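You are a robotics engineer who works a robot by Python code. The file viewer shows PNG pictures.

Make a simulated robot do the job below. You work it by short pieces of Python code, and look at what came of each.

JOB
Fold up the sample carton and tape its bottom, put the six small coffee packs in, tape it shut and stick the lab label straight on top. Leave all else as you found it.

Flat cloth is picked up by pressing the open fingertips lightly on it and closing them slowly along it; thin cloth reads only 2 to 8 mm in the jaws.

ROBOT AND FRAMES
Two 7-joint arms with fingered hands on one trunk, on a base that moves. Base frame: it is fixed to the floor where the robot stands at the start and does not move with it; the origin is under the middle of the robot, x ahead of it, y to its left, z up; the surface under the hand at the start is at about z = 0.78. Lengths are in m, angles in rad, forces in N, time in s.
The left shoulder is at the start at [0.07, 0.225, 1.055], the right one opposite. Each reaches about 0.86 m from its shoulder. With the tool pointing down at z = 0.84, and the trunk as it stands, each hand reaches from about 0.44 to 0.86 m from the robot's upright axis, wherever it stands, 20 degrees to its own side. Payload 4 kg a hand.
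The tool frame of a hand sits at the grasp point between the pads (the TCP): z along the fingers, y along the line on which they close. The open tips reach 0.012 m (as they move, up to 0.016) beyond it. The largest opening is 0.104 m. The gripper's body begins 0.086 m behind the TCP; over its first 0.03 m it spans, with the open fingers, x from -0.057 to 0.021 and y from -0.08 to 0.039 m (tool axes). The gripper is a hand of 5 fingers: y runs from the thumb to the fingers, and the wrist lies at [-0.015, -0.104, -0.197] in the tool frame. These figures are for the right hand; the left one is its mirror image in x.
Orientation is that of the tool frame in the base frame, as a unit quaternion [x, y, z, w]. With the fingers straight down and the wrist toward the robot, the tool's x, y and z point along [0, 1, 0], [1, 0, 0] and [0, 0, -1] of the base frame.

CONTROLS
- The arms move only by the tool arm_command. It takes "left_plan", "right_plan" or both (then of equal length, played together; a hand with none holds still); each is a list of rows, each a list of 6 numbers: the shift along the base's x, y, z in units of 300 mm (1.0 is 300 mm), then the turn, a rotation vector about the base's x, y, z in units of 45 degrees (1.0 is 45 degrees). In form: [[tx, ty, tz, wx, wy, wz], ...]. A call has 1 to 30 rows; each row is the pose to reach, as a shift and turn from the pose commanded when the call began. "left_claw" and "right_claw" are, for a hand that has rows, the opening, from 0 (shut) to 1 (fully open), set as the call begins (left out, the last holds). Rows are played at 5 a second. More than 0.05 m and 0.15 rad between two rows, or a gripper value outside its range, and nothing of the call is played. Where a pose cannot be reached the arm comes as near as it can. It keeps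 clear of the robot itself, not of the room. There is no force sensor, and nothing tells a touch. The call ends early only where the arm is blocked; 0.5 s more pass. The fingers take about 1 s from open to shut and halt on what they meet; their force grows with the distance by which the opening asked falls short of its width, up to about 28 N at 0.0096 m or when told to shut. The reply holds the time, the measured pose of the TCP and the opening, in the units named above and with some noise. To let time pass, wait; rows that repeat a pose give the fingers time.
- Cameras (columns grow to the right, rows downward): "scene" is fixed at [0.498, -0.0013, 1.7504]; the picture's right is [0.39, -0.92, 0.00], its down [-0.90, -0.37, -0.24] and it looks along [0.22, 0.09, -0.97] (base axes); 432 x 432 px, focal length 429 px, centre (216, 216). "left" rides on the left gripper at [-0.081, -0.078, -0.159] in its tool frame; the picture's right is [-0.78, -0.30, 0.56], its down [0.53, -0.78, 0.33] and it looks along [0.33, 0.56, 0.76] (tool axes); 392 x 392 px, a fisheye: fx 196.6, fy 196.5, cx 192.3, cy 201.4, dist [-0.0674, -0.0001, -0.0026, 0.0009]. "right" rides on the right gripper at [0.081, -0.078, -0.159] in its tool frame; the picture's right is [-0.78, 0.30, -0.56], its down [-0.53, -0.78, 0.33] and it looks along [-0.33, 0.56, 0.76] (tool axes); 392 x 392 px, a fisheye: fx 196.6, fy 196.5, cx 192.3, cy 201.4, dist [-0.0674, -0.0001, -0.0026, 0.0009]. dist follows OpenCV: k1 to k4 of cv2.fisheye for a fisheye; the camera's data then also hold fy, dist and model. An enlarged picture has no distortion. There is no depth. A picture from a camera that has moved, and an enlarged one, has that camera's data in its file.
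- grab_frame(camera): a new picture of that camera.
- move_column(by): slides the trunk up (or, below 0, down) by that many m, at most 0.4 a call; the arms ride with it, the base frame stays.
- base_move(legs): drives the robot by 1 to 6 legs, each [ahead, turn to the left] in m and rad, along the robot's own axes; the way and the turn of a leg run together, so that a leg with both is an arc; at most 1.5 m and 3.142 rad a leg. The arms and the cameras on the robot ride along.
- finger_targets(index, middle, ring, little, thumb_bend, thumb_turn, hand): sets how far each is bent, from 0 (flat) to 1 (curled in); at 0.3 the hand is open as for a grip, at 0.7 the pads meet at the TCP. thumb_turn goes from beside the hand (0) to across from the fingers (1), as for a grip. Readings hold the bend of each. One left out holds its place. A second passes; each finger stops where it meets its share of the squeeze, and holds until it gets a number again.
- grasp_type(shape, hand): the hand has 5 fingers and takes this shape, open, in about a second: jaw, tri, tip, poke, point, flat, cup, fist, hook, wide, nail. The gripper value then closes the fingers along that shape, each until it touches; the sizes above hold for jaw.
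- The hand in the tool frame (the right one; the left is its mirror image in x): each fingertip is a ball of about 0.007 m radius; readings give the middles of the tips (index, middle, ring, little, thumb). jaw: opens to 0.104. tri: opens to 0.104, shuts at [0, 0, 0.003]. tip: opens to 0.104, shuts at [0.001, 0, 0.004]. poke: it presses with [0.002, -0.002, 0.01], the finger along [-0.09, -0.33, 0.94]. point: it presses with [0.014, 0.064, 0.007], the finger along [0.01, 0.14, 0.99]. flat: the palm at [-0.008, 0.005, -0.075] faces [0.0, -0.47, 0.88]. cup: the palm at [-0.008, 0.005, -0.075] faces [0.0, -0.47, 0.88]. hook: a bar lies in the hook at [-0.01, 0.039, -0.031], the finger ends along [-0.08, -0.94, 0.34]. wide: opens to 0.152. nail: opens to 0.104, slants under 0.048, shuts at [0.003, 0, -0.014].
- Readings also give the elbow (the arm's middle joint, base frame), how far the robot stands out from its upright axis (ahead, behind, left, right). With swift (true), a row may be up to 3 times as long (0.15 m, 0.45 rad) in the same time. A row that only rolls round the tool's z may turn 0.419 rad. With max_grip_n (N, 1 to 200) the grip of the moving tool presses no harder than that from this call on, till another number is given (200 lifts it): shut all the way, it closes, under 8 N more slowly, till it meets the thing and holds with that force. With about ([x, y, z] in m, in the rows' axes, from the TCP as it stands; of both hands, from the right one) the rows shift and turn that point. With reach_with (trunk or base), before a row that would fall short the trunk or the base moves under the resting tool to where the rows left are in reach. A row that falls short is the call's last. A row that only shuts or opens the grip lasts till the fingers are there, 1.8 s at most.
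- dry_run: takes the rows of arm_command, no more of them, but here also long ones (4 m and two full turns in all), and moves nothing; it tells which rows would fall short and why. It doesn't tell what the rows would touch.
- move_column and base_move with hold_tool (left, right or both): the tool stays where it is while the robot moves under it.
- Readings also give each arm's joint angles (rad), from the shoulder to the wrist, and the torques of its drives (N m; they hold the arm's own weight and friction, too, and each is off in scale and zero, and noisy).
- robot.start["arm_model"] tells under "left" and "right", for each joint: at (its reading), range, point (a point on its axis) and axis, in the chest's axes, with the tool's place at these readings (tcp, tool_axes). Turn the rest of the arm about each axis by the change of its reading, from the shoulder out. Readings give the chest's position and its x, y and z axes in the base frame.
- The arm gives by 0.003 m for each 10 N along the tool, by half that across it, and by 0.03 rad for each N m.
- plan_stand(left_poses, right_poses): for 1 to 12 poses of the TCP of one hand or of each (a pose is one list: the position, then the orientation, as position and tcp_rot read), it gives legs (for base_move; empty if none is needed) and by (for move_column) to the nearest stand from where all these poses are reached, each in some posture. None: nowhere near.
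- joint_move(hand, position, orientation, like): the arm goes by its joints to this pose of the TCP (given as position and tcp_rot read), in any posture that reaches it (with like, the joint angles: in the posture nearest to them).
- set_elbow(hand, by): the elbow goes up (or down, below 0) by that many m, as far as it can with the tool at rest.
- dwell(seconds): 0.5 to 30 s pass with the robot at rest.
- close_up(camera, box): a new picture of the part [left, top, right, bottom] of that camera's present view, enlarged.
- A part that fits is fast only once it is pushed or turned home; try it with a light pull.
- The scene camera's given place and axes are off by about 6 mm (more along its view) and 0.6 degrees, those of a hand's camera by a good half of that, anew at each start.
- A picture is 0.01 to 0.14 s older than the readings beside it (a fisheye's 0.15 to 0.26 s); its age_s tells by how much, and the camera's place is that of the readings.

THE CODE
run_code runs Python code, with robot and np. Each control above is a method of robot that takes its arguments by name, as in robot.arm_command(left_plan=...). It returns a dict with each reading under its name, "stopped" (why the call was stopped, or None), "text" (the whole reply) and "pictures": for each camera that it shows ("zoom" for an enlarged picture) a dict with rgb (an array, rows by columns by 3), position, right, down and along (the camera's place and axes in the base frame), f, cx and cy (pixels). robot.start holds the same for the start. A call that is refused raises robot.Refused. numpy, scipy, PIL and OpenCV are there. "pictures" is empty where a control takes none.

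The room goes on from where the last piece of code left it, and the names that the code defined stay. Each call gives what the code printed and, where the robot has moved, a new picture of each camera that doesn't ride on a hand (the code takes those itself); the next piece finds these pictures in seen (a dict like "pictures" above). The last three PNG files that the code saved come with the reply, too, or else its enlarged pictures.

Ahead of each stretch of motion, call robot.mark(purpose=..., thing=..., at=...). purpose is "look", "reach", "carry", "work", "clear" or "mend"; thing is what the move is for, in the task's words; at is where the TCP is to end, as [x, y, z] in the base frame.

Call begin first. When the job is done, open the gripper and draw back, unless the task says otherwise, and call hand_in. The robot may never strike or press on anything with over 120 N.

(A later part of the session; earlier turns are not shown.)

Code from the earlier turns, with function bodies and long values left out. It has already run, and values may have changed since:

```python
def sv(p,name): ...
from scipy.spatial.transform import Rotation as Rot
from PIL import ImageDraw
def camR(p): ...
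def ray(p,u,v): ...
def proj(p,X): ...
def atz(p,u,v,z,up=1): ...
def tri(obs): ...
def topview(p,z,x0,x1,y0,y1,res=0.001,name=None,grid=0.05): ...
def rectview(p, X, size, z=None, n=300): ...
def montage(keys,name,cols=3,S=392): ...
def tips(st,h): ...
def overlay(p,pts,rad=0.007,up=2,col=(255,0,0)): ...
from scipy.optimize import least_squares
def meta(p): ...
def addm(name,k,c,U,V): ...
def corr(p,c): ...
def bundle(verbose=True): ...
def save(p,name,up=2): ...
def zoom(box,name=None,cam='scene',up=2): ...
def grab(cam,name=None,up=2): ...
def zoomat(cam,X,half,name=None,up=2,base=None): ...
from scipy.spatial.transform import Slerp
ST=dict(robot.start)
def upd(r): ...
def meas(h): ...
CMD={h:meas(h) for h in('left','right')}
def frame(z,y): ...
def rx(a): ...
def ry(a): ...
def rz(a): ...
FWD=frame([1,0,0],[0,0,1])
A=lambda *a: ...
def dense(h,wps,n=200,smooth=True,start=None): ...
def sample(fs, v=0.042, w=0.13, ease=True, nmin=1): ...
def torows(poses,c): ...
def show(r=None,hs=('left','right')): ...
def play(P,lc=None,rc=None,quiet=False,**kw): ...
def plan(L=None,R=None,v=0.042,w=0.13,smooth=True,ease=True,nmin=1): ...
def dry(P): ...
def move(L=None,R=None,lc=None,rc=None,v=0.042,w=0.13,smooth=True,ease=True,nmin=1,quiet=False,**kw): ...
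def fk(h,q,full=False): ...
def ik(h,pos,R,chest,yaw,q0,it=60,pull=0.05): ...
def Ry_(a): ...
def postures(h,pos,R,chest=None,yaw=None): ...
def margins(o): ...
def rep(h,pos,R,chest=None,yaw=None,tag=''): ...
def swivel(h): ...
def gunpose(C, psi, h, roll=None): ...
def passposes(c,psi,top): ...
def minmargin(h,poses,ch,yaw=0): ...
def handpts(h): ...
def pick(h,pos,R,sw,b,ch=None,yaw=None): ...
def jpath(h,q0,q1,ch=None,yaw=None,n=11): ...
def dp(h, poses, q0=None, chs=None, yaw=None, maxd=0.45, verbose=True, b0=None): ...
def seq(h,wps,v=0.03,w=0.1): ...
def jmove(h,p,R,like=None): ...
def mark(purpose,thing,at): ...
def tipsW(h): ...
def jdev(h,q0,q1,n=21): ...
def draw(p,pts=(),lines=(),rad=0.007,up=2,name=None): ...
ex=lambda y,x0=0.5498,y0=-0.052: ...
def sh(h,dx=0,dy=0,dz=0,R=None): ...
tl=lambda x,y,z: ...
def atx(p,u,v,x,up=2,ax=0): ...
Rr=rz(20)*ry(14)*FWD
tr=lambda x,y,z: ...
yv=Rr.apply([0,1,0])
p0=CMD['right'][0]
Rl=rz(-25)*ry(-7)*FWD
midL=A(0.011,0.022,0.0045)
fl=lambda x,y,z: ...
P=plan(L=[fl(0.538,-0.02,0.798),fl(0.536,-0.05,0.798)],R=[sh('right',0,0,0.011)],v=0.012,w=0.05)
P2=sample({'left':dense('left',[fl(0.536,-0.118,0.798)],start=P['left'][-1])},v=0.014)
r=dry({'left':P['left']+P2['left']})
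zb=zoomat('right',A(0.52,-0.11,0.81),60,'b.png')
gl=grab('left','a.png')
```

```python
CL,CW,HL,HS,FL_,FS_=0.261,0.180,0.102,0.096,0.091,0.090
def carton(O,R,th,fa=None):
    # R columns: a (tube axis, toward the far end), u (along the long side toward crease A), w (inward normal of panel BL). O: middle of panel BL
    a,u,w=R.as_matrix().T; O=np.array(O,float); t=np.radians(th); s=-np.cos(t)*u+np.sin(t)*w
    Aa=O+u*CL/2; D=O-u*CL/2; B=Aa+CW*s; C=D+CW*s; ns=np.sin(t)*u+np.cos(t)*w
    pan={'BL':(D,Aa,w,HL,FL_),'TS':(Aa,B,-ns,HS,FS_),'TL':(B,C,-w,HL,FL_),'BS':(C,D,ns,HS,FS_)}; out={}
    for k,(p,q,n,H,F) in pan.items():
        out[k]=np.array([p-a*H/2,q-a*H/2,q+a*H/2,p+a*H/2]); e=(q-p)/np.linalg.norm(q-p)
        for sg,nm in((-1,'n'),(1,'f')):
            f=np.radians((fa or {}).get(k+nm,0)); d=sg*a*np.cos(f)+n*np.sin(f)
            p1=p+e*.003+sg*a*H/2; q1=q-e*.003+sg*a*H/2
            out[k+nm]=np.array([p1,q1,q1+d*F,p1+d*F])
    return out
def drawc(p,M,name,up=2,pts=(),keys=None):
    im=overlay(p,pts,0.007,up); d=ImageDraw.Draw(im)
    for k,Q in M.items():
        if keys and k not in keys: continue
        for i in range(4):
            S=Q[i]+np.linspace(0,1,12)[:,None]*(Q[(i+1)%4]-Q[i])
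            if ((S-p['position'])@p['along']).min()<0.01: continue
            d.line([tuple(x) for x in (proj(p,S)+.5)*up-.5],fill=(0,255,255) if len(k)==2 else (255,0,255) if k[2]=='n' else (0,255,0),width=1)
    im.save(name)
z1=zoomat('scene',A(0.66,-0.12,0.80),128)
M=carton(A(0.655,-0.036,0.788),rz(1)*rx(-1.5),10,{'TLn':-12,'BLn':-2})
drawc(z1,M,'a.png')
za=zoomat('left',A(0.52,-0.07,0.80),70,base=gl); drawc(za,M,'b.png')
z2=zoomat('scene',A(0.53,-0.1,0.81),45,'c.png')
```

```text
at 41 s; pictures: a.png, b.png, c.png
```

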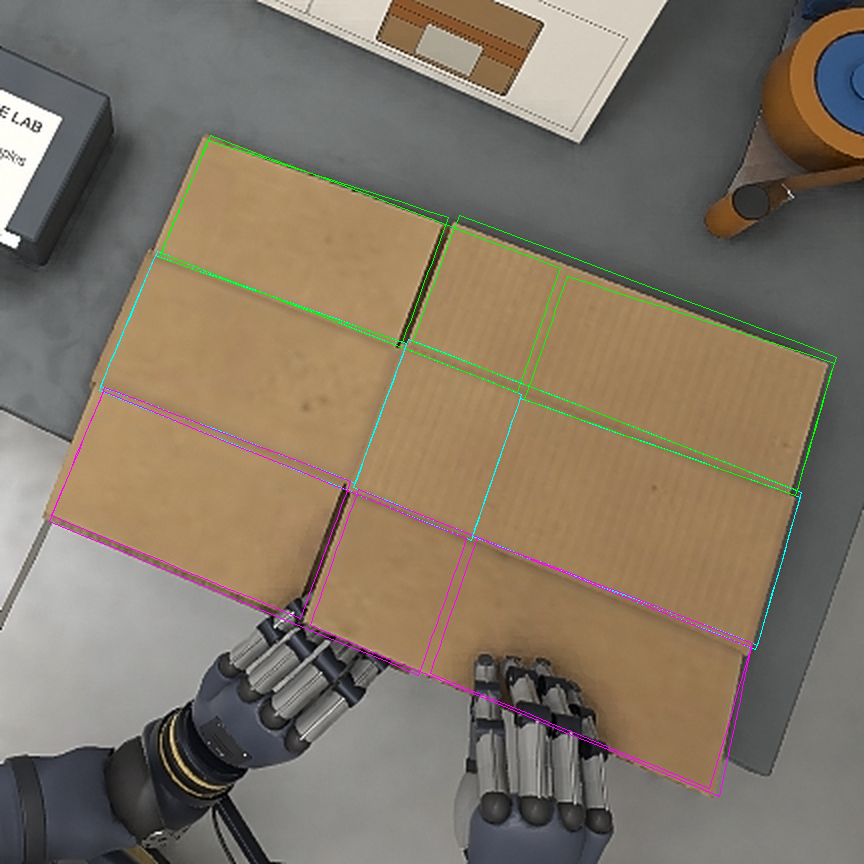

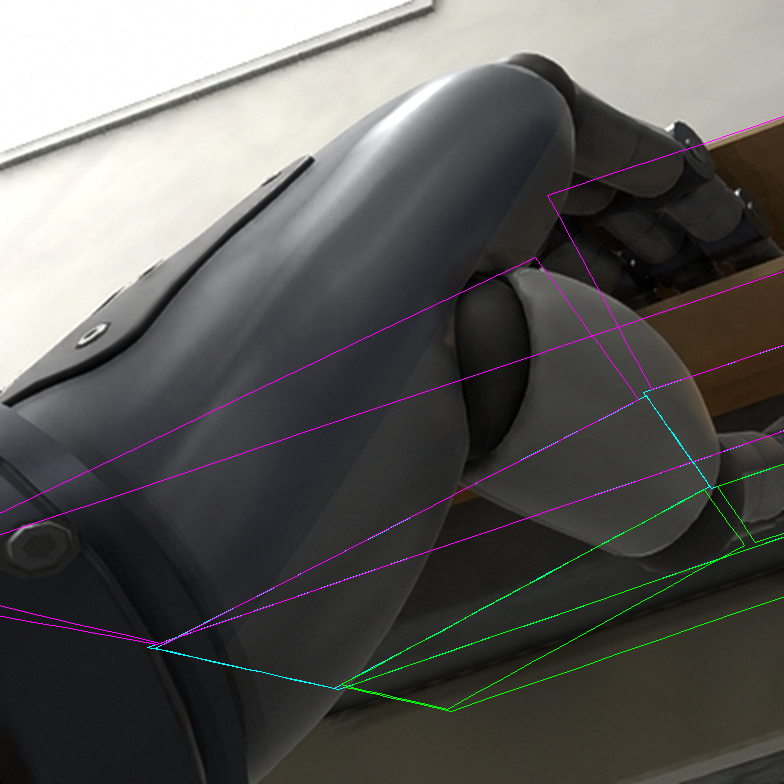

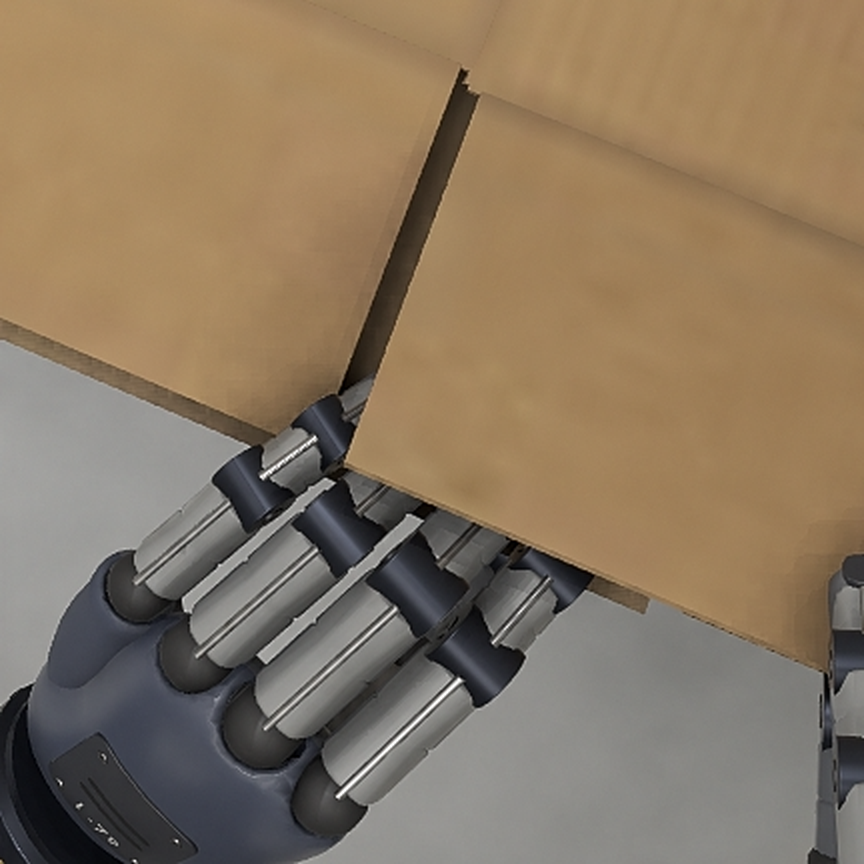

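```python
Rl=rz(-22)*ry(-7)*FWD
move(L=[fl(0.537,-0.137,0.797)],v=0.008,quiet=True)
mark('work','sample carton (open the sleeve)',CMD['right'][0]+A(0,0.012,0.04))
Rr=rz(20)*ry(8)*FWD
move(R=[sh('right',-0.0005,0.004,0.02,rz(20)*ry(11)*FWD),sh('right',-0.001,0.011,0.04,Rr)],v=0.012)
print(tipsW('left'),tipsW('right')[4],ST['left_joint torques'],ST['right_joint torques'])
z1=zoomat('scene',A(0.66,-0.12,0.82),135,'a.png')
gl=grab('left','b.png');gr=grab('right','c.png')
```

```text
right [ 0.5351 -0.1852  0.8876] err mm [ 0.1 -0.4 -1.9] deg [0.1 0.3 0. ] grip 0.0 q [0.349, 1.025, -0.962, 2.049, -1.641, -0.874, 2.403] elb [0.1395, -0.4982, 0.8825]
t 43.7 chest [0.0014, 0.0001, 1.0559] base [0.0014, -0.0007, 0.001] stopped None
[[ 0.5298 -0.1552  0.7983]
 [ 0.5362 -0.139   0.7993]
 [ 0.5381 -0.1224  0.7992]
 [ 0.5337 -0.1052  0.798 ]
 [ 0.5359 -0.1516  0.7538]] [ 0.5342 -0.1838  0.8714] [9.89, -6.45, 2.51, 4.09, -0.21, -0.6, 0.14] [9.97, 6.46, 6.22, 4.81, -0.52, -0.99, -0.08]
at 44 s; pictures: scene, a.png, b.png, c.png
```

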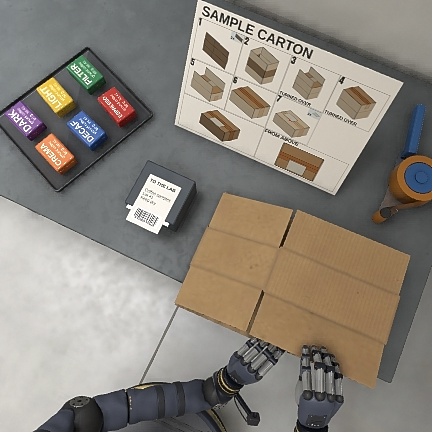

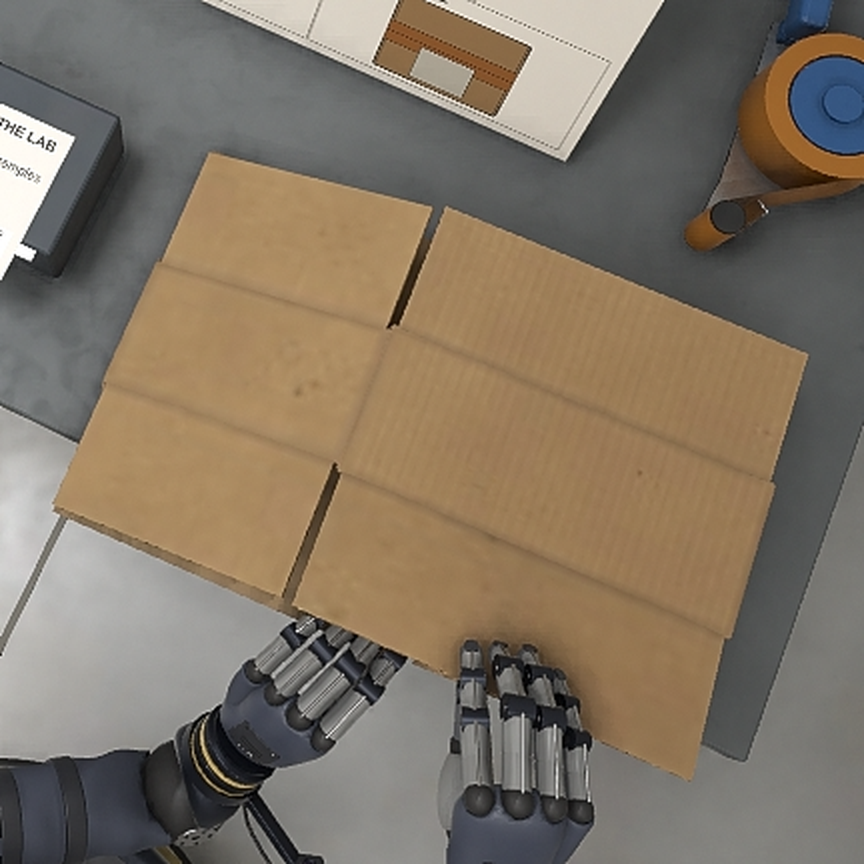

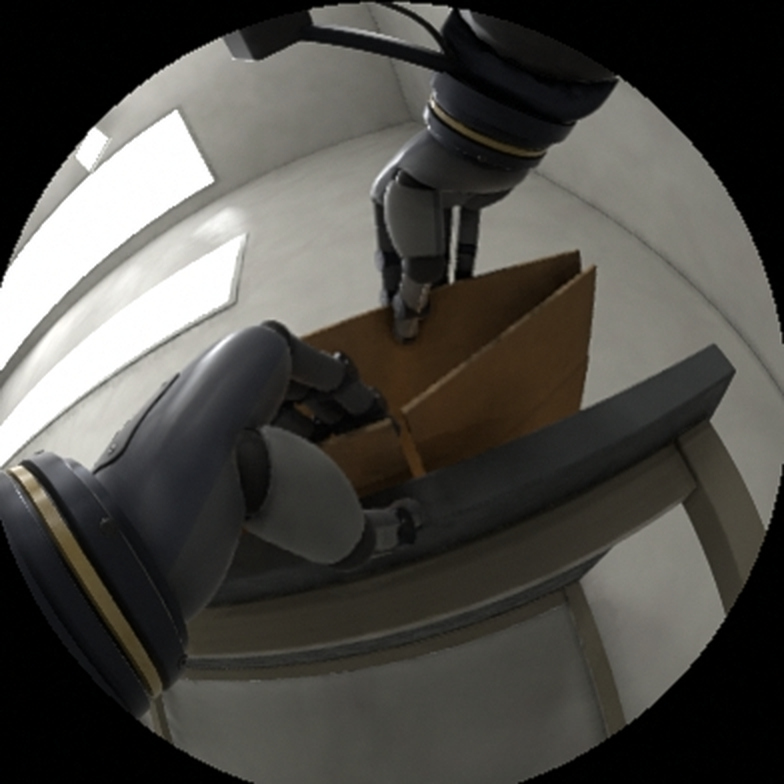

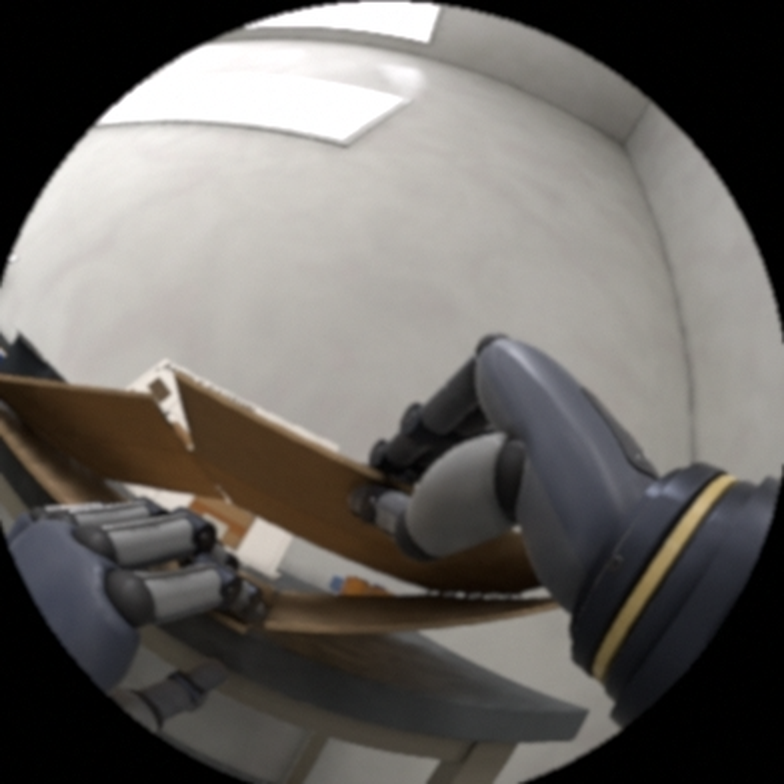

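```python
FK_=['BLn','TSn','TLn','BSn','BLf','TSf','TLf','BSf']
def fitc(obs,O,R,th,fa=None,sf=15.,extra=None,verbose=True):
    fa=fa or {}; f0=np.array([fa.get(k,0.) for k in FK_])
    def unpack(x): return x[:3],Rot.from_rotvec(x[3:6])*R,x[6],dict(zip(FK_,x[7:]))
    def res(x):
        M=carton(*unpack(x)); r=[]
        for p,u,v,up,k,i in obs:
            o,d=ray(p,(u+.5)/up-.5,(v+.5)/up-.5); w=M[k][i]-o; r+=list((w-d*(w@d))/0.0015)
        r+=list((x[7:]-f0)/sf); r+=list(x[3:6]/0.5)
        if extra: r+=list(extra(M))
        return np.array(r)
    s=least_squares(res,np.concatenate([O,[0,0,0],[th],f0]),loss='soft_l1',f_scale=2,x_scale=[.01]*3+[.05]*3+[3]*9)
    O2,R2,t2,f2=unpack(s.x); r=res(s.x)
    if verbose:
        print('O',O2,'euler zyx',R2.as_euler('ZYX',degrees=True).round(1),'theta',round(t2,1),{k:round(float(v),1) for k,v in f2.items()})
        print('res mm',[round(float(np.linalg.norm(r[3*i:3*i+3])*1.5),1) for i in range(len(obs))])
    return O2,R2,t2,f2
obs=[(z1,210,152,2,'TSf',3),(z1,432,207,2,'TSf',2),(z1,445,207,2,'TLf',3),(z1,808,354,2,'TLf',2),(z1,296,606,2,'TLn',3),(z1,692,780,2,'TLn',2),(z1,280,597,2,'TSn',2),
(z1,156,262,2,'TS',3),(z1,104,383,2,'TS',0),(z1,775,483,2,'TL',2),(z1,731,637,2,'TL',1),(z1,54,510,2,'BLn',2),
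(gr,175,370,2,'TLn',3),(gr,155,397,2,'TSn',2),(gr,247,627,2,'BLn',3),(gl,578,252,2,'TLn',2),(gl,595,267,2,'BSn',3),(gl,403,410,2,'BSn',2)]
CS=fitc(obs,A(0.655,-0.033,0.786),Rot.identity(),22)
drawc(z1,carton(*CS),'a.png'); drawc(gr,carton(*CS),'b.png')
```

```text
O [ 0.6554 -0.0303  0.7923] euler zyx [0.1 2.6 0.5] theta 22.4 {'BLn': -2.4, 'TSn': -1.1, 'TLn': -10.4, 'BSn': -1.6, 'BLf': 0.0, 'TSf': -1.2, 'TLf': -0.4, 'BSf': 0.0}
res mm [0.7, 1.1, 0.7, 1.2, 1.6, 0.9, 1.7, 1.9, 0.2, 1.1, 1.5, 1.5, 1.9, 1.7, 1.0, 2.3, 1.9, 0.4]
at 44 s; pictures: a.png, b.png
```

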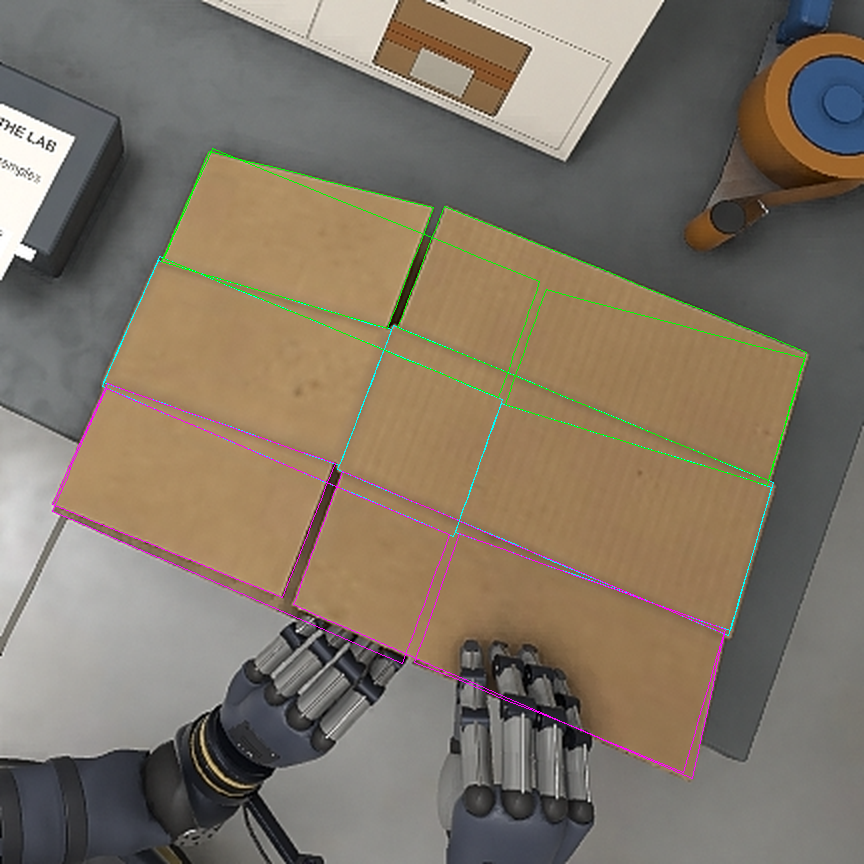

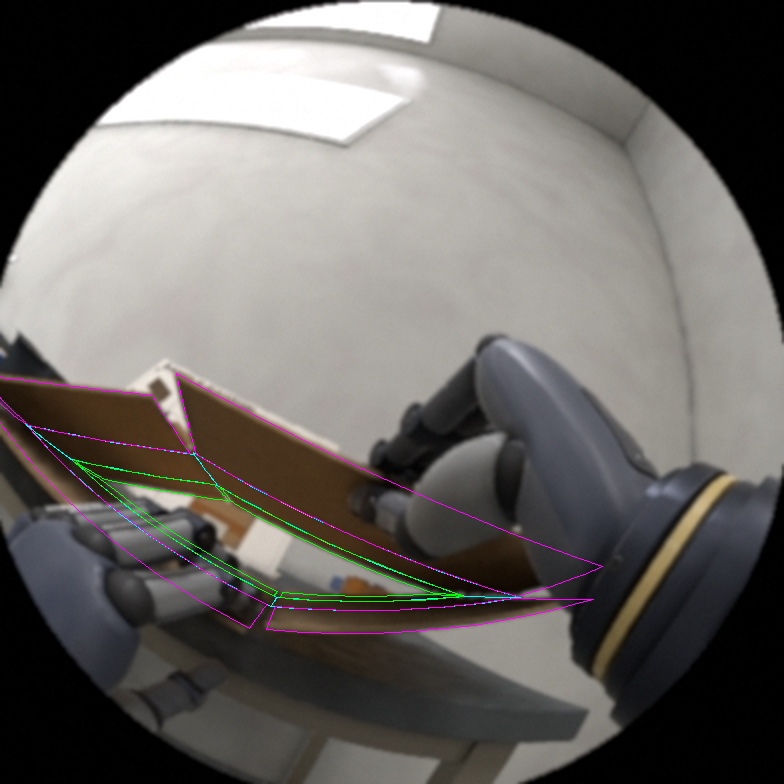

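```python
p0=CMD['right'][0].copy(); th0=22.4
def arcR(t1,t0=None,R0=None,R1=None,extra=np.zeros(3)):
    R0=R0 or CMD['right'][1]; R1=R1 or R0; sl=Slerp([0,1],Rot.concatenate([R0,R1])); c0=CMD['right'][0].copy()
    def f(t):
        a=np.radians(t0+(t1-t0)*t); b=np.radians(t0)
        return c0+CW*A(0,np.cos(b)-np.cos(a),np.sin(a)-np.sin(b))+extra*t,sl(t)
    return f
Rl=rz(-16)*ry(0)*FWD
mark('work','sample carton (open the sleeve)',p0+A(0,0.051,0.069))
P=plan(L=[fl(0.538,-0.025,0.7965)],R=arcR(50,22.4,R1=rz(20)*ry(6)*FWD),v=0.016)
r=dry(P)
if 'every row' in r['text']:
    play(P)
    print(tipsW('left'))
    gr=grab('right','a.png'); z1=zoomat('scene',A(0.66,-0.12,0.85),135,'b.png')
```

```text
9 rows: every row is in reach
left fingertips at the last pose, as now bent (base frame): [[0.532, -0.042, 0.796], [0.537, -0.026, 0.797], [0.538, -0.009, 0.797], [0.53, 0.008, 0.798], [0.533, -0.036, 0.751]]
right fingertips at the last pose, as now bent (base frame): [[0.535, -0.128, 0.955], [0.54, -0.144, 0.955], [0.545, -0.159, 0.958], [0.538, -0.177, 0.962], [0.535, -0.132, 0.943]]
left [ 0.5303 -0.0355  0.7757] err mm [-0.3 -1.2  1.2] deg [-0.1  0.2  0. ] grip 0.0314 q [0.363, 0.26, -1.194, 1.438, -2.019, -1.134, 2.269] elb [0.1916, 0.2919, 0.755]
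right [ 0.5347 -0.1341  0.9564] err mm [-0.3 -0.1 -2.4] deg [ 0.2  0.1 -0.1] grip 0.0 q [0.447, 0.916, -0.93, 2.192, -1.395, -0.805, 2.066] elb [0.1742, -0.4771, 0.8706]
t 46.0 chest [0.0014, 0.0001, 1.0557] base [0.0014, -0.0007, 0.001] stopped None
[[ 0.5327 -0.0427  0.7978]
 [ 0.5369 -0.0261  0.7981]
 [ 0.5375 -0.0092  0.7991]
 [ 0.5313  0.0075  0.7991]
 [ 0.533  -0.0371  0.7531]]
at 46 s; pictures: scene, a.png, b.png
```

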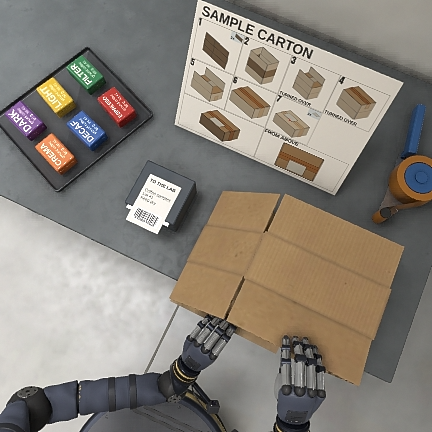

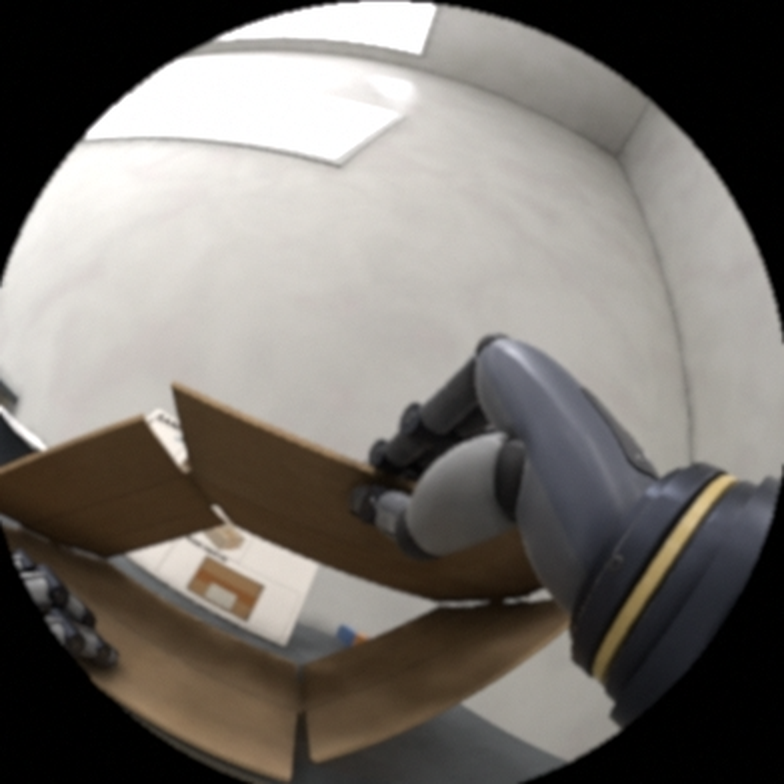

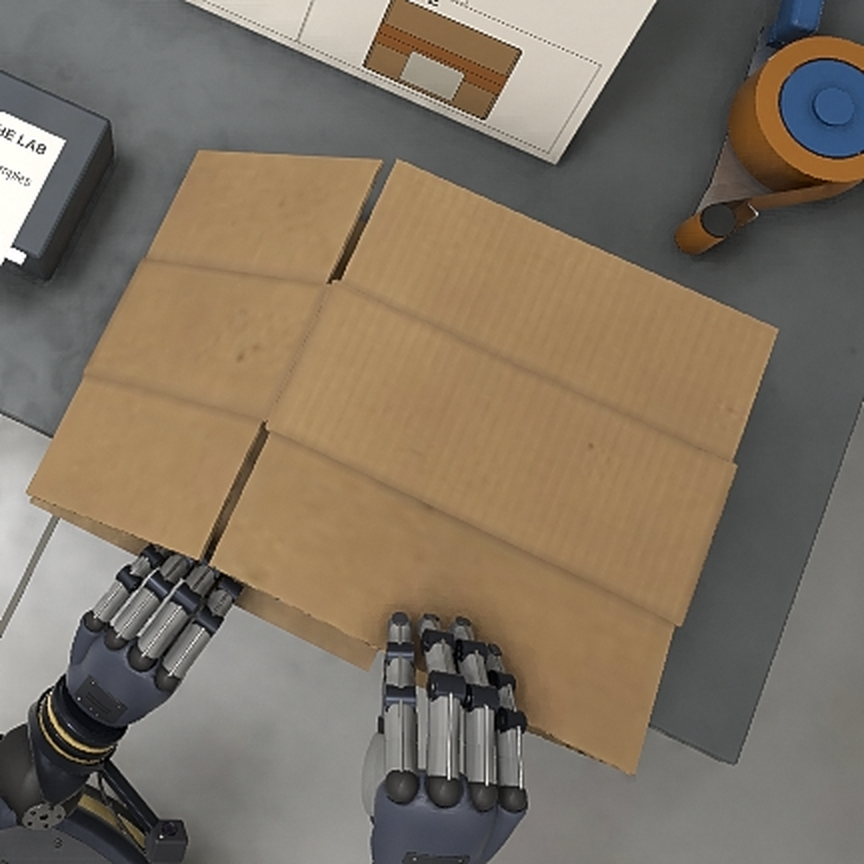

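```python
obs=[(z1,198,150,2,'TSf',3),(z1,383,160,2,'TSf',2),(z1,397,159,2,'TLf',3),(z1,778,329,2,'TLf',2),(z1,212,565,2,'TLn',3),(z1,635,775,2,'TLn',2),(z1,27,492,2,'TSn',3),
(z1,141,258,2,'TS',3),(z1,83,374,2,'TS',0),(z1,738,464,2,'TL',2),(z1,682,627,2,'TL',1),(z1,30,501,2,'BLn',2),(z1,369,670,2,'BLn',3),
(gr,173,383,2,'TLn',3),(gr,143,416,2,'TSn',2),(gr,290,781,2,'BLn',3),(gr,313,763,2,'BSn',2)]
CS=fitc(obs,CS[0],CS[1],50,CS[3]); M=carton(*CS); print(M['BLn'],M['TLn'])
```

```text
O [ 0.653  -0.0232  0.7976] euler zyx [-2.6  3.6 -1.4] theta 43.1 {'BLn': -10.8, 'TSn': -0.6, 'TLn': -13.3, 'BSn': -3.2, 'BLf': 0.0, 'TSf': -2.2, 'TLf': -0.5, 'BSf': 0.0}
res mm [0.5, 0.5, 0.8, 0.7, 1.3, 0.6, 1.3, 2.7, 1.3, 0.9, 1.1, 0.8, 0.5, 0.7, 0.8, 2.3, 0.2]
[[ 0.5965 -0.1482  0.8039]
 [ 0.6078  0.1064  0.7977]
 [ 0.5176  0.1101  0.7863]
 [ 0.5063 -0.1445  0.7925]] [[ 0.6099 -0.0223  0.9235]
 [ 0.5987 -0.2769  0.9297]
 [ 0.5117 -0.2725  0.9562]
 [ 0.523  -0.0178  0.95  ]]
at 46 s; pictures: none, as the robot has not moved
```

```python
mark('reach','sample carton (lower long flap)',CMD['left'][0]+A(0.002,0,0.006))
p0,R0=CMD['left']
play({'left':[(p0+A(0.002,0,0.002),R0),(p0+A(0.002,0,0.004),R0),(p0+A(0.002,0,0.006),R0)]+[(p0+A(0.002,0,0.006),R0)]*4},lc=0)
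print(tipsW('left'),ST['left_bend'])
```

```text
left [ 0.5328 -0.0358  0.7804] err mm [ 0.2 -1.5 -0.1] deg [-0.   0.2  0.1] grip 0.014 q [0.368, 0.258, -1.189, 1.445, -2.014, -1.124, 2.262] elb [0.1954, 0.2902, 0.7565]
t 47.9 chest [0.0014, 0.0002, 1.0557] base [0.0014, -0.0007, 0.001] stopped None
[[ 0.534  -0.0419  0.7992]
 [ 0.5391 -0.0254  0.7999]
 [ 0.5403 -0.0097  0.8004]
 [ 0.5339  0.0087  0.8   ]
 [ 0.5306 -0.0364  0.7872]] [0.61, 0.61, 0.61, 0.62, 0.76, 1.0]
at 48 s; pictures: scene
```

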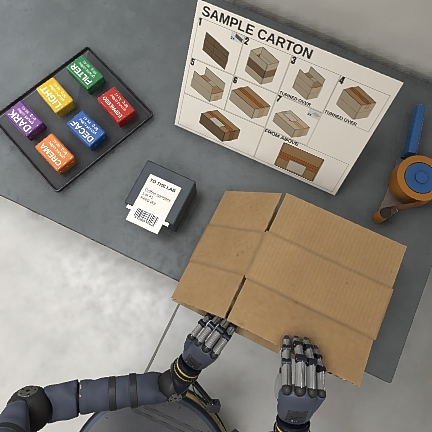

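```python
PLn=CMD['left'][0].copy(); RLn=CMD['left'][1]; PRn=CMD['right'][0].copy(); RRn=CMD['right'][1]
uu=rz(-2.4).apply([0,1,0])
def rel(th): return uu*(0.033-CW*np.cos(np.radians(th)))+A(0,0,CW*np.sin(np.radians(th)))
offL=A(0,0,0.013); offR=A(0,0,-0.008)
def shear(t0,t1,dL,RR1=None):
    l0=CMD['left'][0].copy(); r0=CMD['right'][0].copy(); RL=CMD['left'][1]; RR0=CMD['right'][1]; sl=Slerp([0,1],Rot.concatenate([RR0,RR1 or RR0]))
    e0=(r0+offR)-(l0+offL)-rel(t0)
    fL=lambda t:(l0+dL*t,RL)
    fR=lambda t:(l0+dL*t+offL+rel(t0+(t1-t0)*t)+e0*A(1,1,max(0,1-t*1.6))-offR,sl(t))
    print('e0',e0); return fL,fR
fL,fR=shear(43,105,-uu*0.055+A(0,0,-0.006),rz(20)*ry(1)*FWD)
mark('work','sample carton (square it up)',fR(1)[0])
P=plan(L=fL,R=fR,v=0.018)
r=dry(P)
if 'every row' in r['text']:
    play(P)
    print(tipsW('left'),tipsW('right'),ST['left_joint torques'],ST['right_joint torques'])
    gr=grab('right','a.png'); z1=zoomat('scene',A(0.66,-0.08,0.9),135,'b.png'); gl=grab('left','c.png')
```

```text
e0 [ 0.0065 -0.0012  0.0345]
9 rows: every row is in reach
left fingertips at the last pose, as now bent (base frame): [[0.531, -0.097, 0.793], [0.536, -0.081, 0.794], [0.537, -0.064, 0.794], [0.53, -0.046, 0.793], [0.528, -0.091, 0.781]]
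right fingertips at the last pose, as now bent (base frame): [[0.54, -0.006, 0.965], [0.546, -0.021, 0.965], [0.55, -0.036, 0.968], [0.543, -0.054, 0.972], [0.541, -0.008, 0.953]]
left [ 0.5309 -0.0883  0.7755] err mm [0.6 1.  1. ] deg [ 0.1 -0.   0.4] grip 0.0107 q [0.391, 0.11, -1.215, 1.311, -2.032, -1.145, 2.231] elb [0.2039, 0.2442, 0.7515]
right [ 0.5373 -0.0102  0.9717] err mm [-2.9  0.7  2.3] deg [-0.1 -0.3  0.1] grip 0.0 q [0.539, 0.503, -1.051, 2.053, -1.456, -0.831, 1.808] elb [0.2327, -0.3712, 0.8032]
t 50.1 chest [0.0, 0.0008, 1.0538] base [0.0014, -0.0007, 0.001] stopped None
[[ 0.5323 -0.0937  0.7941]
 [ 0.538  -0.0794  0.7929]
 [ 0.5389 -0.0607  0.7944]
 [ 0.5316 -0.0439  0.7934]
 [ 0.5288 -0.0894  0.78  ]] [[ 0.5379 -0.0049  0.9676]
 [ 0.543  -0.0183  0.9674]
 [ 0.5481 -0.0352  0.9702]
 [ 0.5401 -0.0528  0.9739]
 [ 0.5378 -0.0079  0.9551]] [8.05, -6.6, 0.73, 5.3, -0.83, 0.12, 0.49] [11.43, -0.03, 4.16, 3.23, -0.03, 0.02, -0.19]
at 50 s; pictures: scene, a.png, b.png, c.png
```

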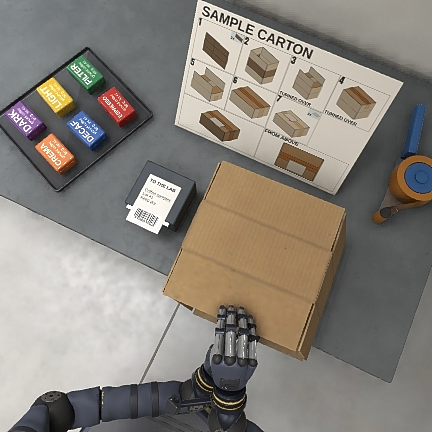

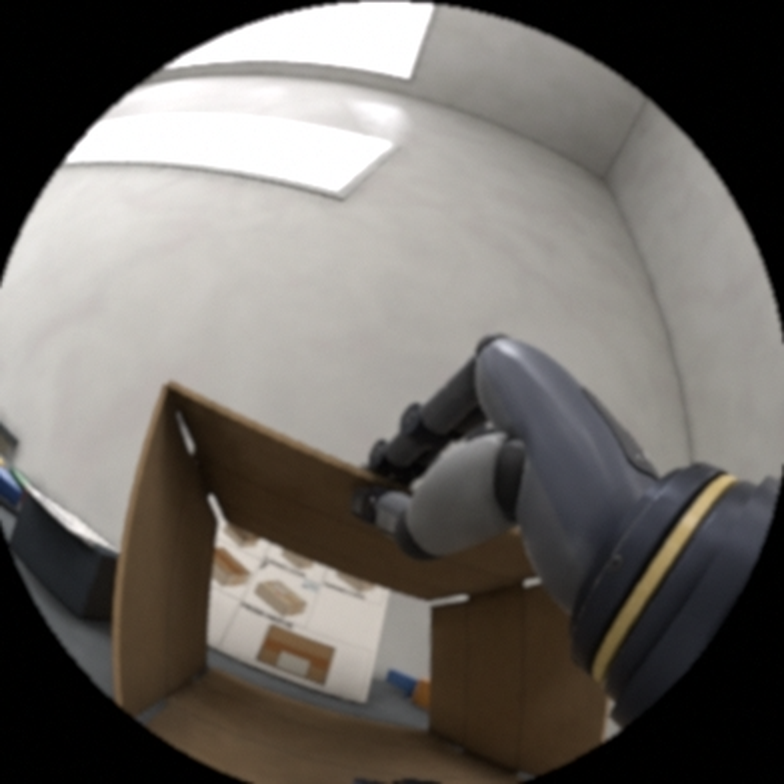

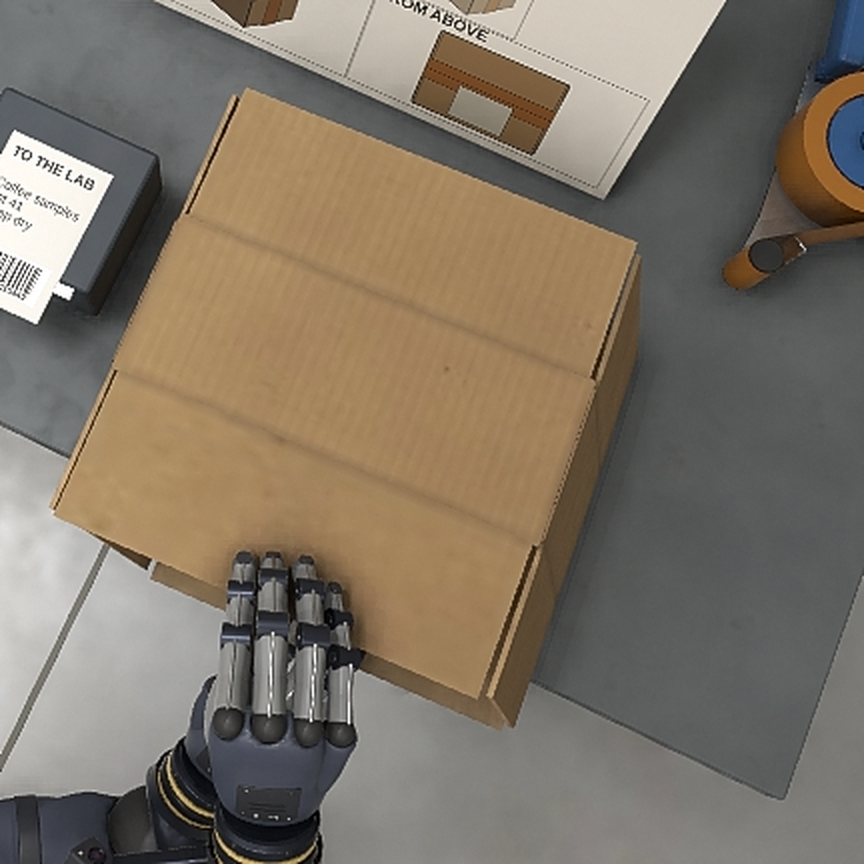

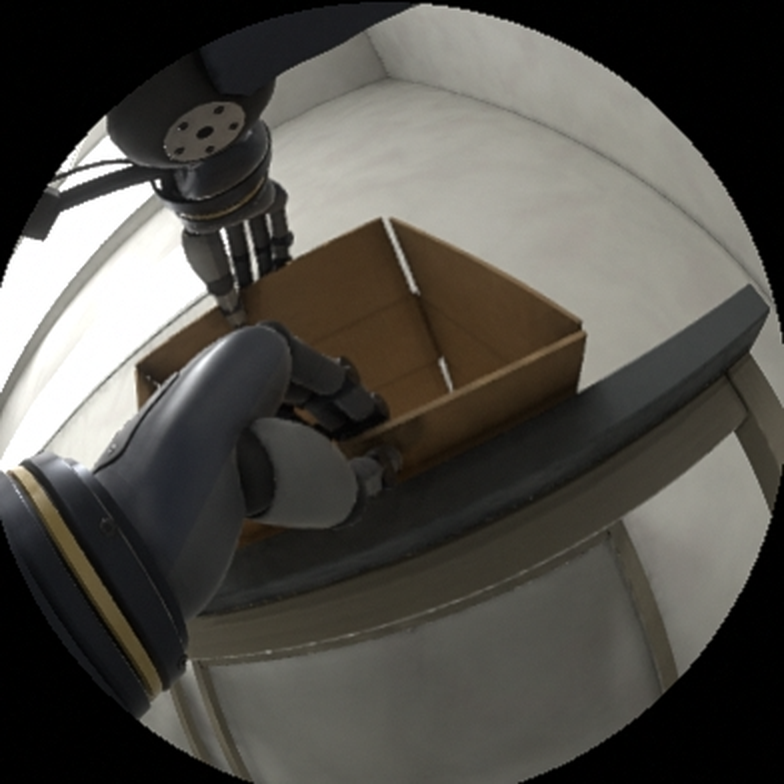

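```python
obs=[(z1,247,88,2,'TLf',3),(z1,637,241,2,'TLf',2),(z1,54,515,2,'TLn',3),(z1,478,697,2,'TLn',2),(z1,236,96,2,'TSf',2),(z1,52,507,2,'TSn',2),
(z1,190,213,2,'TL',3),(z1,113,369,2,'TL',0),(z1,597,381,2,'TL',2),(z1,541,547,2,'TL',1),(z1,150,578,2,'BLn',2),(z1,504,729,2,'BLn',3),(z1,514,727,2,'BSn',2),(z1,487,696,2,'BSn',3),
(gr,171,383,2,'TLn',3),(gr,120,712,2,'TSn',3),(gl,383,218,2,'TLn',2),(gl,391,218,2,'BSn',3),(gl,584,333,2,'BLn',3),(gl,581,323,2,'BSn',2),(gl,137,366,2,'TLn',3)]
CS=fitc(obs,CS[0]+A(0,-0.055,-0.01),rz(-2),105,{}); M=carton(*CS); print(M['BLn'],M['TLn'])
```

```text
O [ 0.6548 -0.0749  0.7894] euler zyx [0.3 2.8 0.7] theta 108.0 {'BLn': -3.7, 'TSn': -2.2, 'TLn': 3.8, 'BSn': -1.2, 'BLf': 0.0, 'TSf': -2.1, 'TLf': -0.3, 'BSf': 0.0}
res mm [0.3, 1.7, 1.2, 1.4, 1.9, 1.7, 3.2, 1.6, 0.7, 0.8, 0.5, 0.9, 0.3, 3.0, 1.0, 2.7, 1.8, 1.4, 0.4, 1.4, 0.4]
[[ 0.6045 -0.2027  0.7903]
 [ 0.6031  0.0523  0.7934]
 [ 0.5122  0.0518  0.792 ]
 [ 0.5135 -0.2032  0.7889]] [[ 0.6113  0.1058  0.9651]
 [ 0.6127 -0.1491  0.962 ]
 [ 0.5217 -0.1496  0.9604]
 [ 0.5203  0.1054  0.9634]]
at 50 s; pictures: none, as the robot has not moved
```

```python
uu=A(0,1,0)
mark('work','sample carton (crease it past square)',CMD['right'][0]+A(0,0.02,-0.018))
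fL,fR=shear(108,122,A(0,-0.02,-0.001))
P1=plan(L=fL,R=lambda t:(fR(t)[0]*A(1,1,0)+A(0,0,CMD['right'][0][2]+CW*(np.sin(np.radians(108+14*t))-np.sin(np.radians(108)))),fR(t)[1]),v=0.016,nmin=3)
l1,r1=P1['left'][-1],P1['right'][-1]
gL=lambda t:(l1[0]+A(0,0.04,0)*t,l1[1])
gR=lambda t:(r1[0]+A(0,0.04,0)*t+rel(122-32*t)-rel(122),r1[1])
P2=sample({'left':gL,'right':gR},v=0.022)
P={h:P1[h]+[P1[h][-1]]*2+P2[h] for h in P1}
r=dry(P)
if 'every row' in r['text']:
    play(P); print(tipsW('right'))
    gl=grab('left'); z1=zoomat('scene',A(0.66,-0.06,0.9),135,'a.png')
```

```text
e0 [ 0.0099 -0.0103  0.0027]
10 rows: every row is in reach
left fingertips at the last pose, as now bent (base frame): [[0.531, -0.076, 0.791], [0.537, -0.061, 0.791], [0.538, -0.043, 0.792], [0.53, -0.026, 0.791], [0.529, -0.071, 0.778]]
right fingertips at the last pose, as now bent (base frame): [[0.54, -0.041, 0.974], [0.546, -0.055, 0.974], [0.55, -0.072, 0.977], [0.543, -0.09, 0.981], [0.541, -0.044, 0.962]]
left [ 0.5305 -0.0707  0.7727] err mm [ 0.2 -1.4 -0.8] deg [ 0.2  0.1 -0.2] grip 0.0106 q [0.387, 0.164, -1.218, 1.349, -2.025, -1.143, 2.25] elb [0.2022, 0.2638, 0.7544]
right [ 0.5382 -0.0479  0.9801] err mm [-2.  -1.4  1.9] deg [ 0.  -0.2 -0. ] grip 0.0 q [0.527, 0.614, -1.002, 2.112, -1.429, -0.815, 1.862] elb [0.2213, -0.4023, 0.8213]
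t 52.5 chest [0.0, 0.0003, 1.0542] base [0.0014, -0.0007, 0.001] stopped None
[[ 0.5389 -0.0426  0.976 ]
 [ 0.5438 -0.056   0.9758]
 [ 0.549  -0.0729  0.9785]
 [ 0.5409 -0.0906  0.9822]
 [ 0.5387 -0.0456  0.9635]]
at 53 s; pictures: scene, a.png
```

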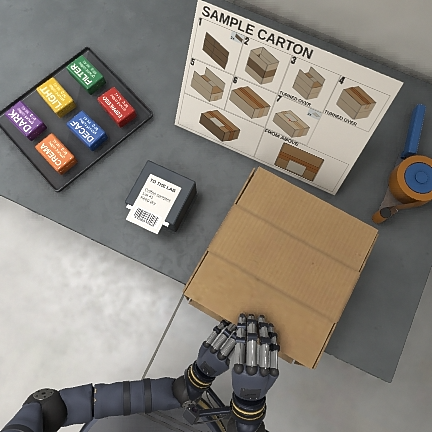

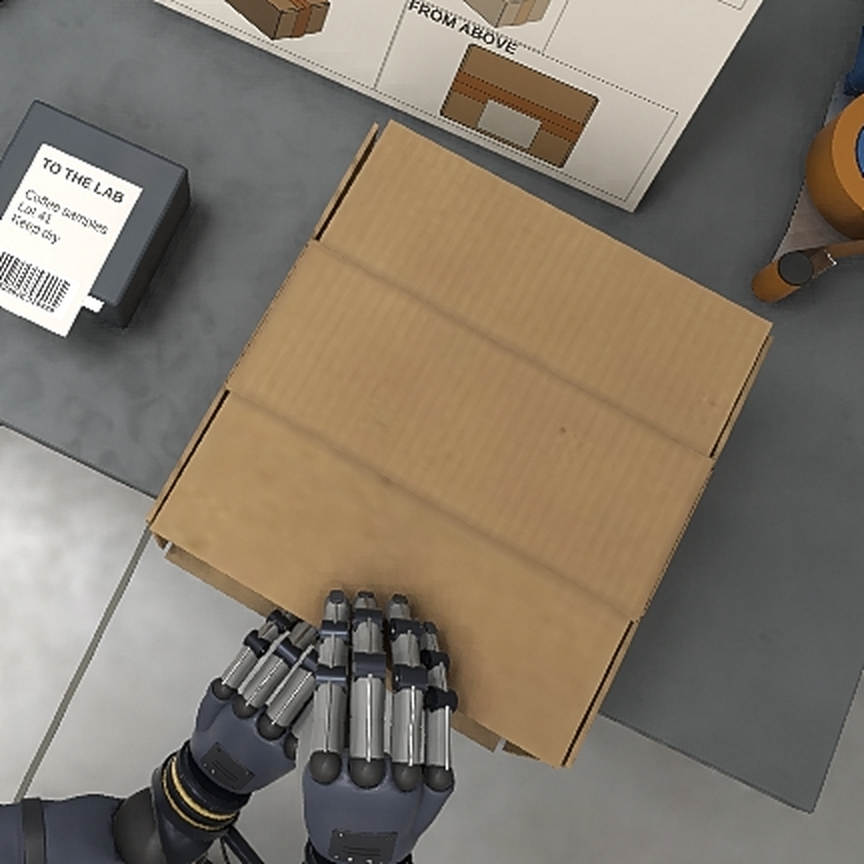

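```python
mark('look','sample carton (spring-back)',CMD['right'][0])
play({'right':[CMD['right']]*3},rc=0.38)
z1=zoomat('scene',A(0.66,-0.06,0.9),135,'a.png'); gl=grab('left','b.png'); gr=grab('right','c.png')
```

```text
right [ 0.5391 -0.0459  0.977 ] err mm [-1.1  0.6 -1.2] deg [ 0.1 -0.1 -0. ] grip 0.0403 q [0.527, 0.613, -1.004, 2.107, -1.433, -0.815, 1.866] elb [0.2207, -0.4012, 0.8177]
t 54.3 chest [0.0011, -0.0012, 1.0552] base [0.0014, -0.0007, 0.001] stopped None
at 54 s; pictures: scene, a.png, b.png, c.png
```

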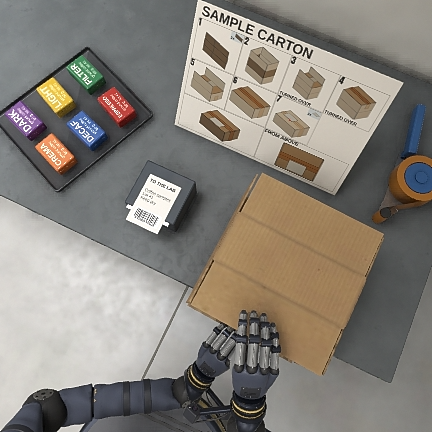

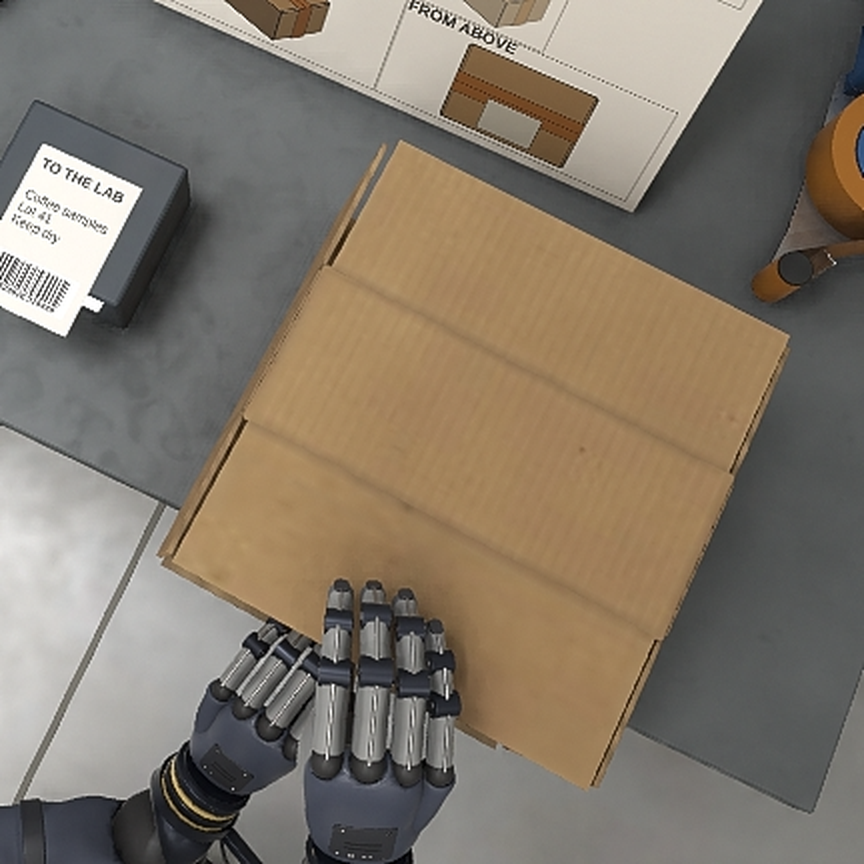

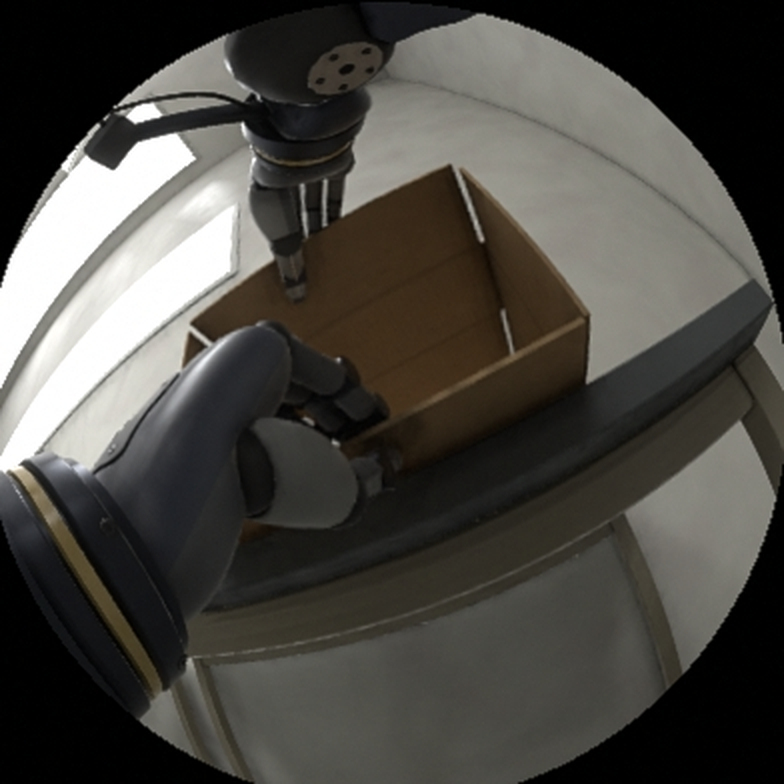

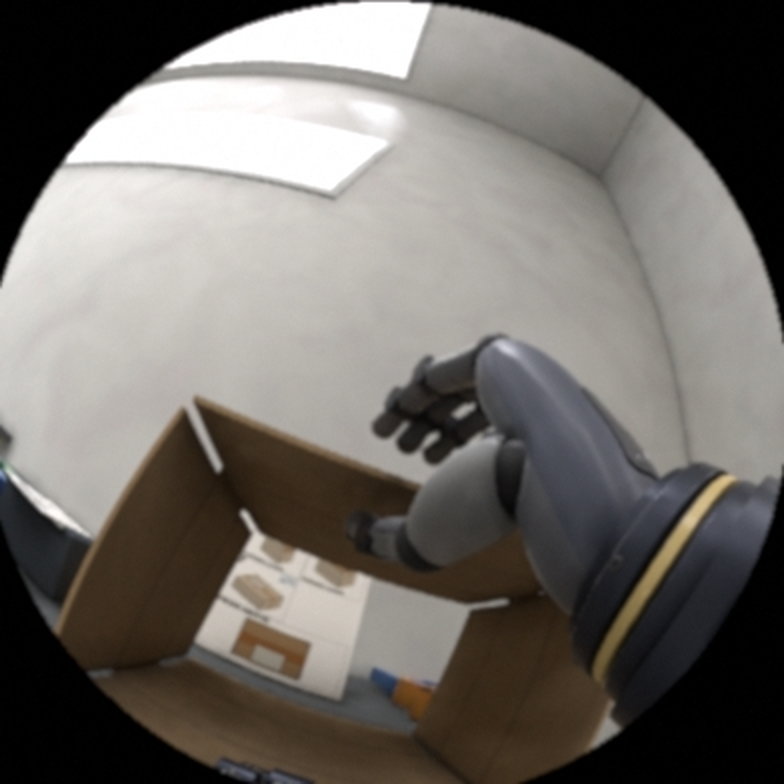

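```python
obs=[(z1,400,140,2,'TLf',3),(z1,789,338,2,'TLf',2),(z1,173,560,2,'TLn',3),(z1,589,787,2,'TLn',2),(z1,385,144,2,'TSf',2),(z1,160,555,2,'TSn',2),
(z1,331,264,2,'TL',3),(z1,243,418,2,'TL',0),(z1,735,474,2,'TL',2),(z1,663,641,2,'TL',1),(z1,494,749,2,'BLn',3),
(gr,196,398,2,'TLn',3),(gr,183,408,2,'TSn',2),(gl,450,166,2,'TLn',2),(gl,461,168,2,'BSn',3),(gl,584,319,2,'BLn',3),(gl,588,314,2,'BSn',2),(gl,192,324,2,'TLn',3)]
CS=fitc(obs,CS[0]+A(0,0.01,0),rz(-5),85,{}); M=carton(*CS); print(M['BLn'],M['TLn'],tipsW('right')[4])
za=zoomat('left',tipsW('right')[4],25,'a.png',base=gl); zb=zoomat('right',tipsW('right')[4],25,'b.png',base=gr)
```

```text
O [ 0.6532 -0.0691  0.7842] euler zyx [-5.2  0.8  0.4] theta 84.4 {'BLn': -1.3, 'TSn': -2.5, 'TLn': -1.5, 'BSn': -1.6, 'BLf': -0.0, 'TSf': -2.9, 'TLf': -0.4, 'BSf': 0.0}
res mm [0.7, 1.1, 0.4, 1.4, 0.9, 4.8, 2.4, 1.9, 1.7, 1.9, 0.9, 0.6, 1.3, 1.9, 0.3, 0.6, 0.6, 0.8]
[[ 0.591  -0.1915  0.784 ]
 [ 0.6139  0.0624  0.7859]
 [ 0.5233  0.0706  0.7851]
 [ 0.5003 -0.1833  0.7832]] [[ 0.6148  0.0436  0.9649]
 [ 0.5919 -0.2104  0.963 ]
 [ 0.5013 -0.2022  0.9667]
 [ 0.5243  0.0517  0.9685]] [ 0.5423 -0.0447  0.9494]
at 54 s; pictures: a.png, b.png
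```

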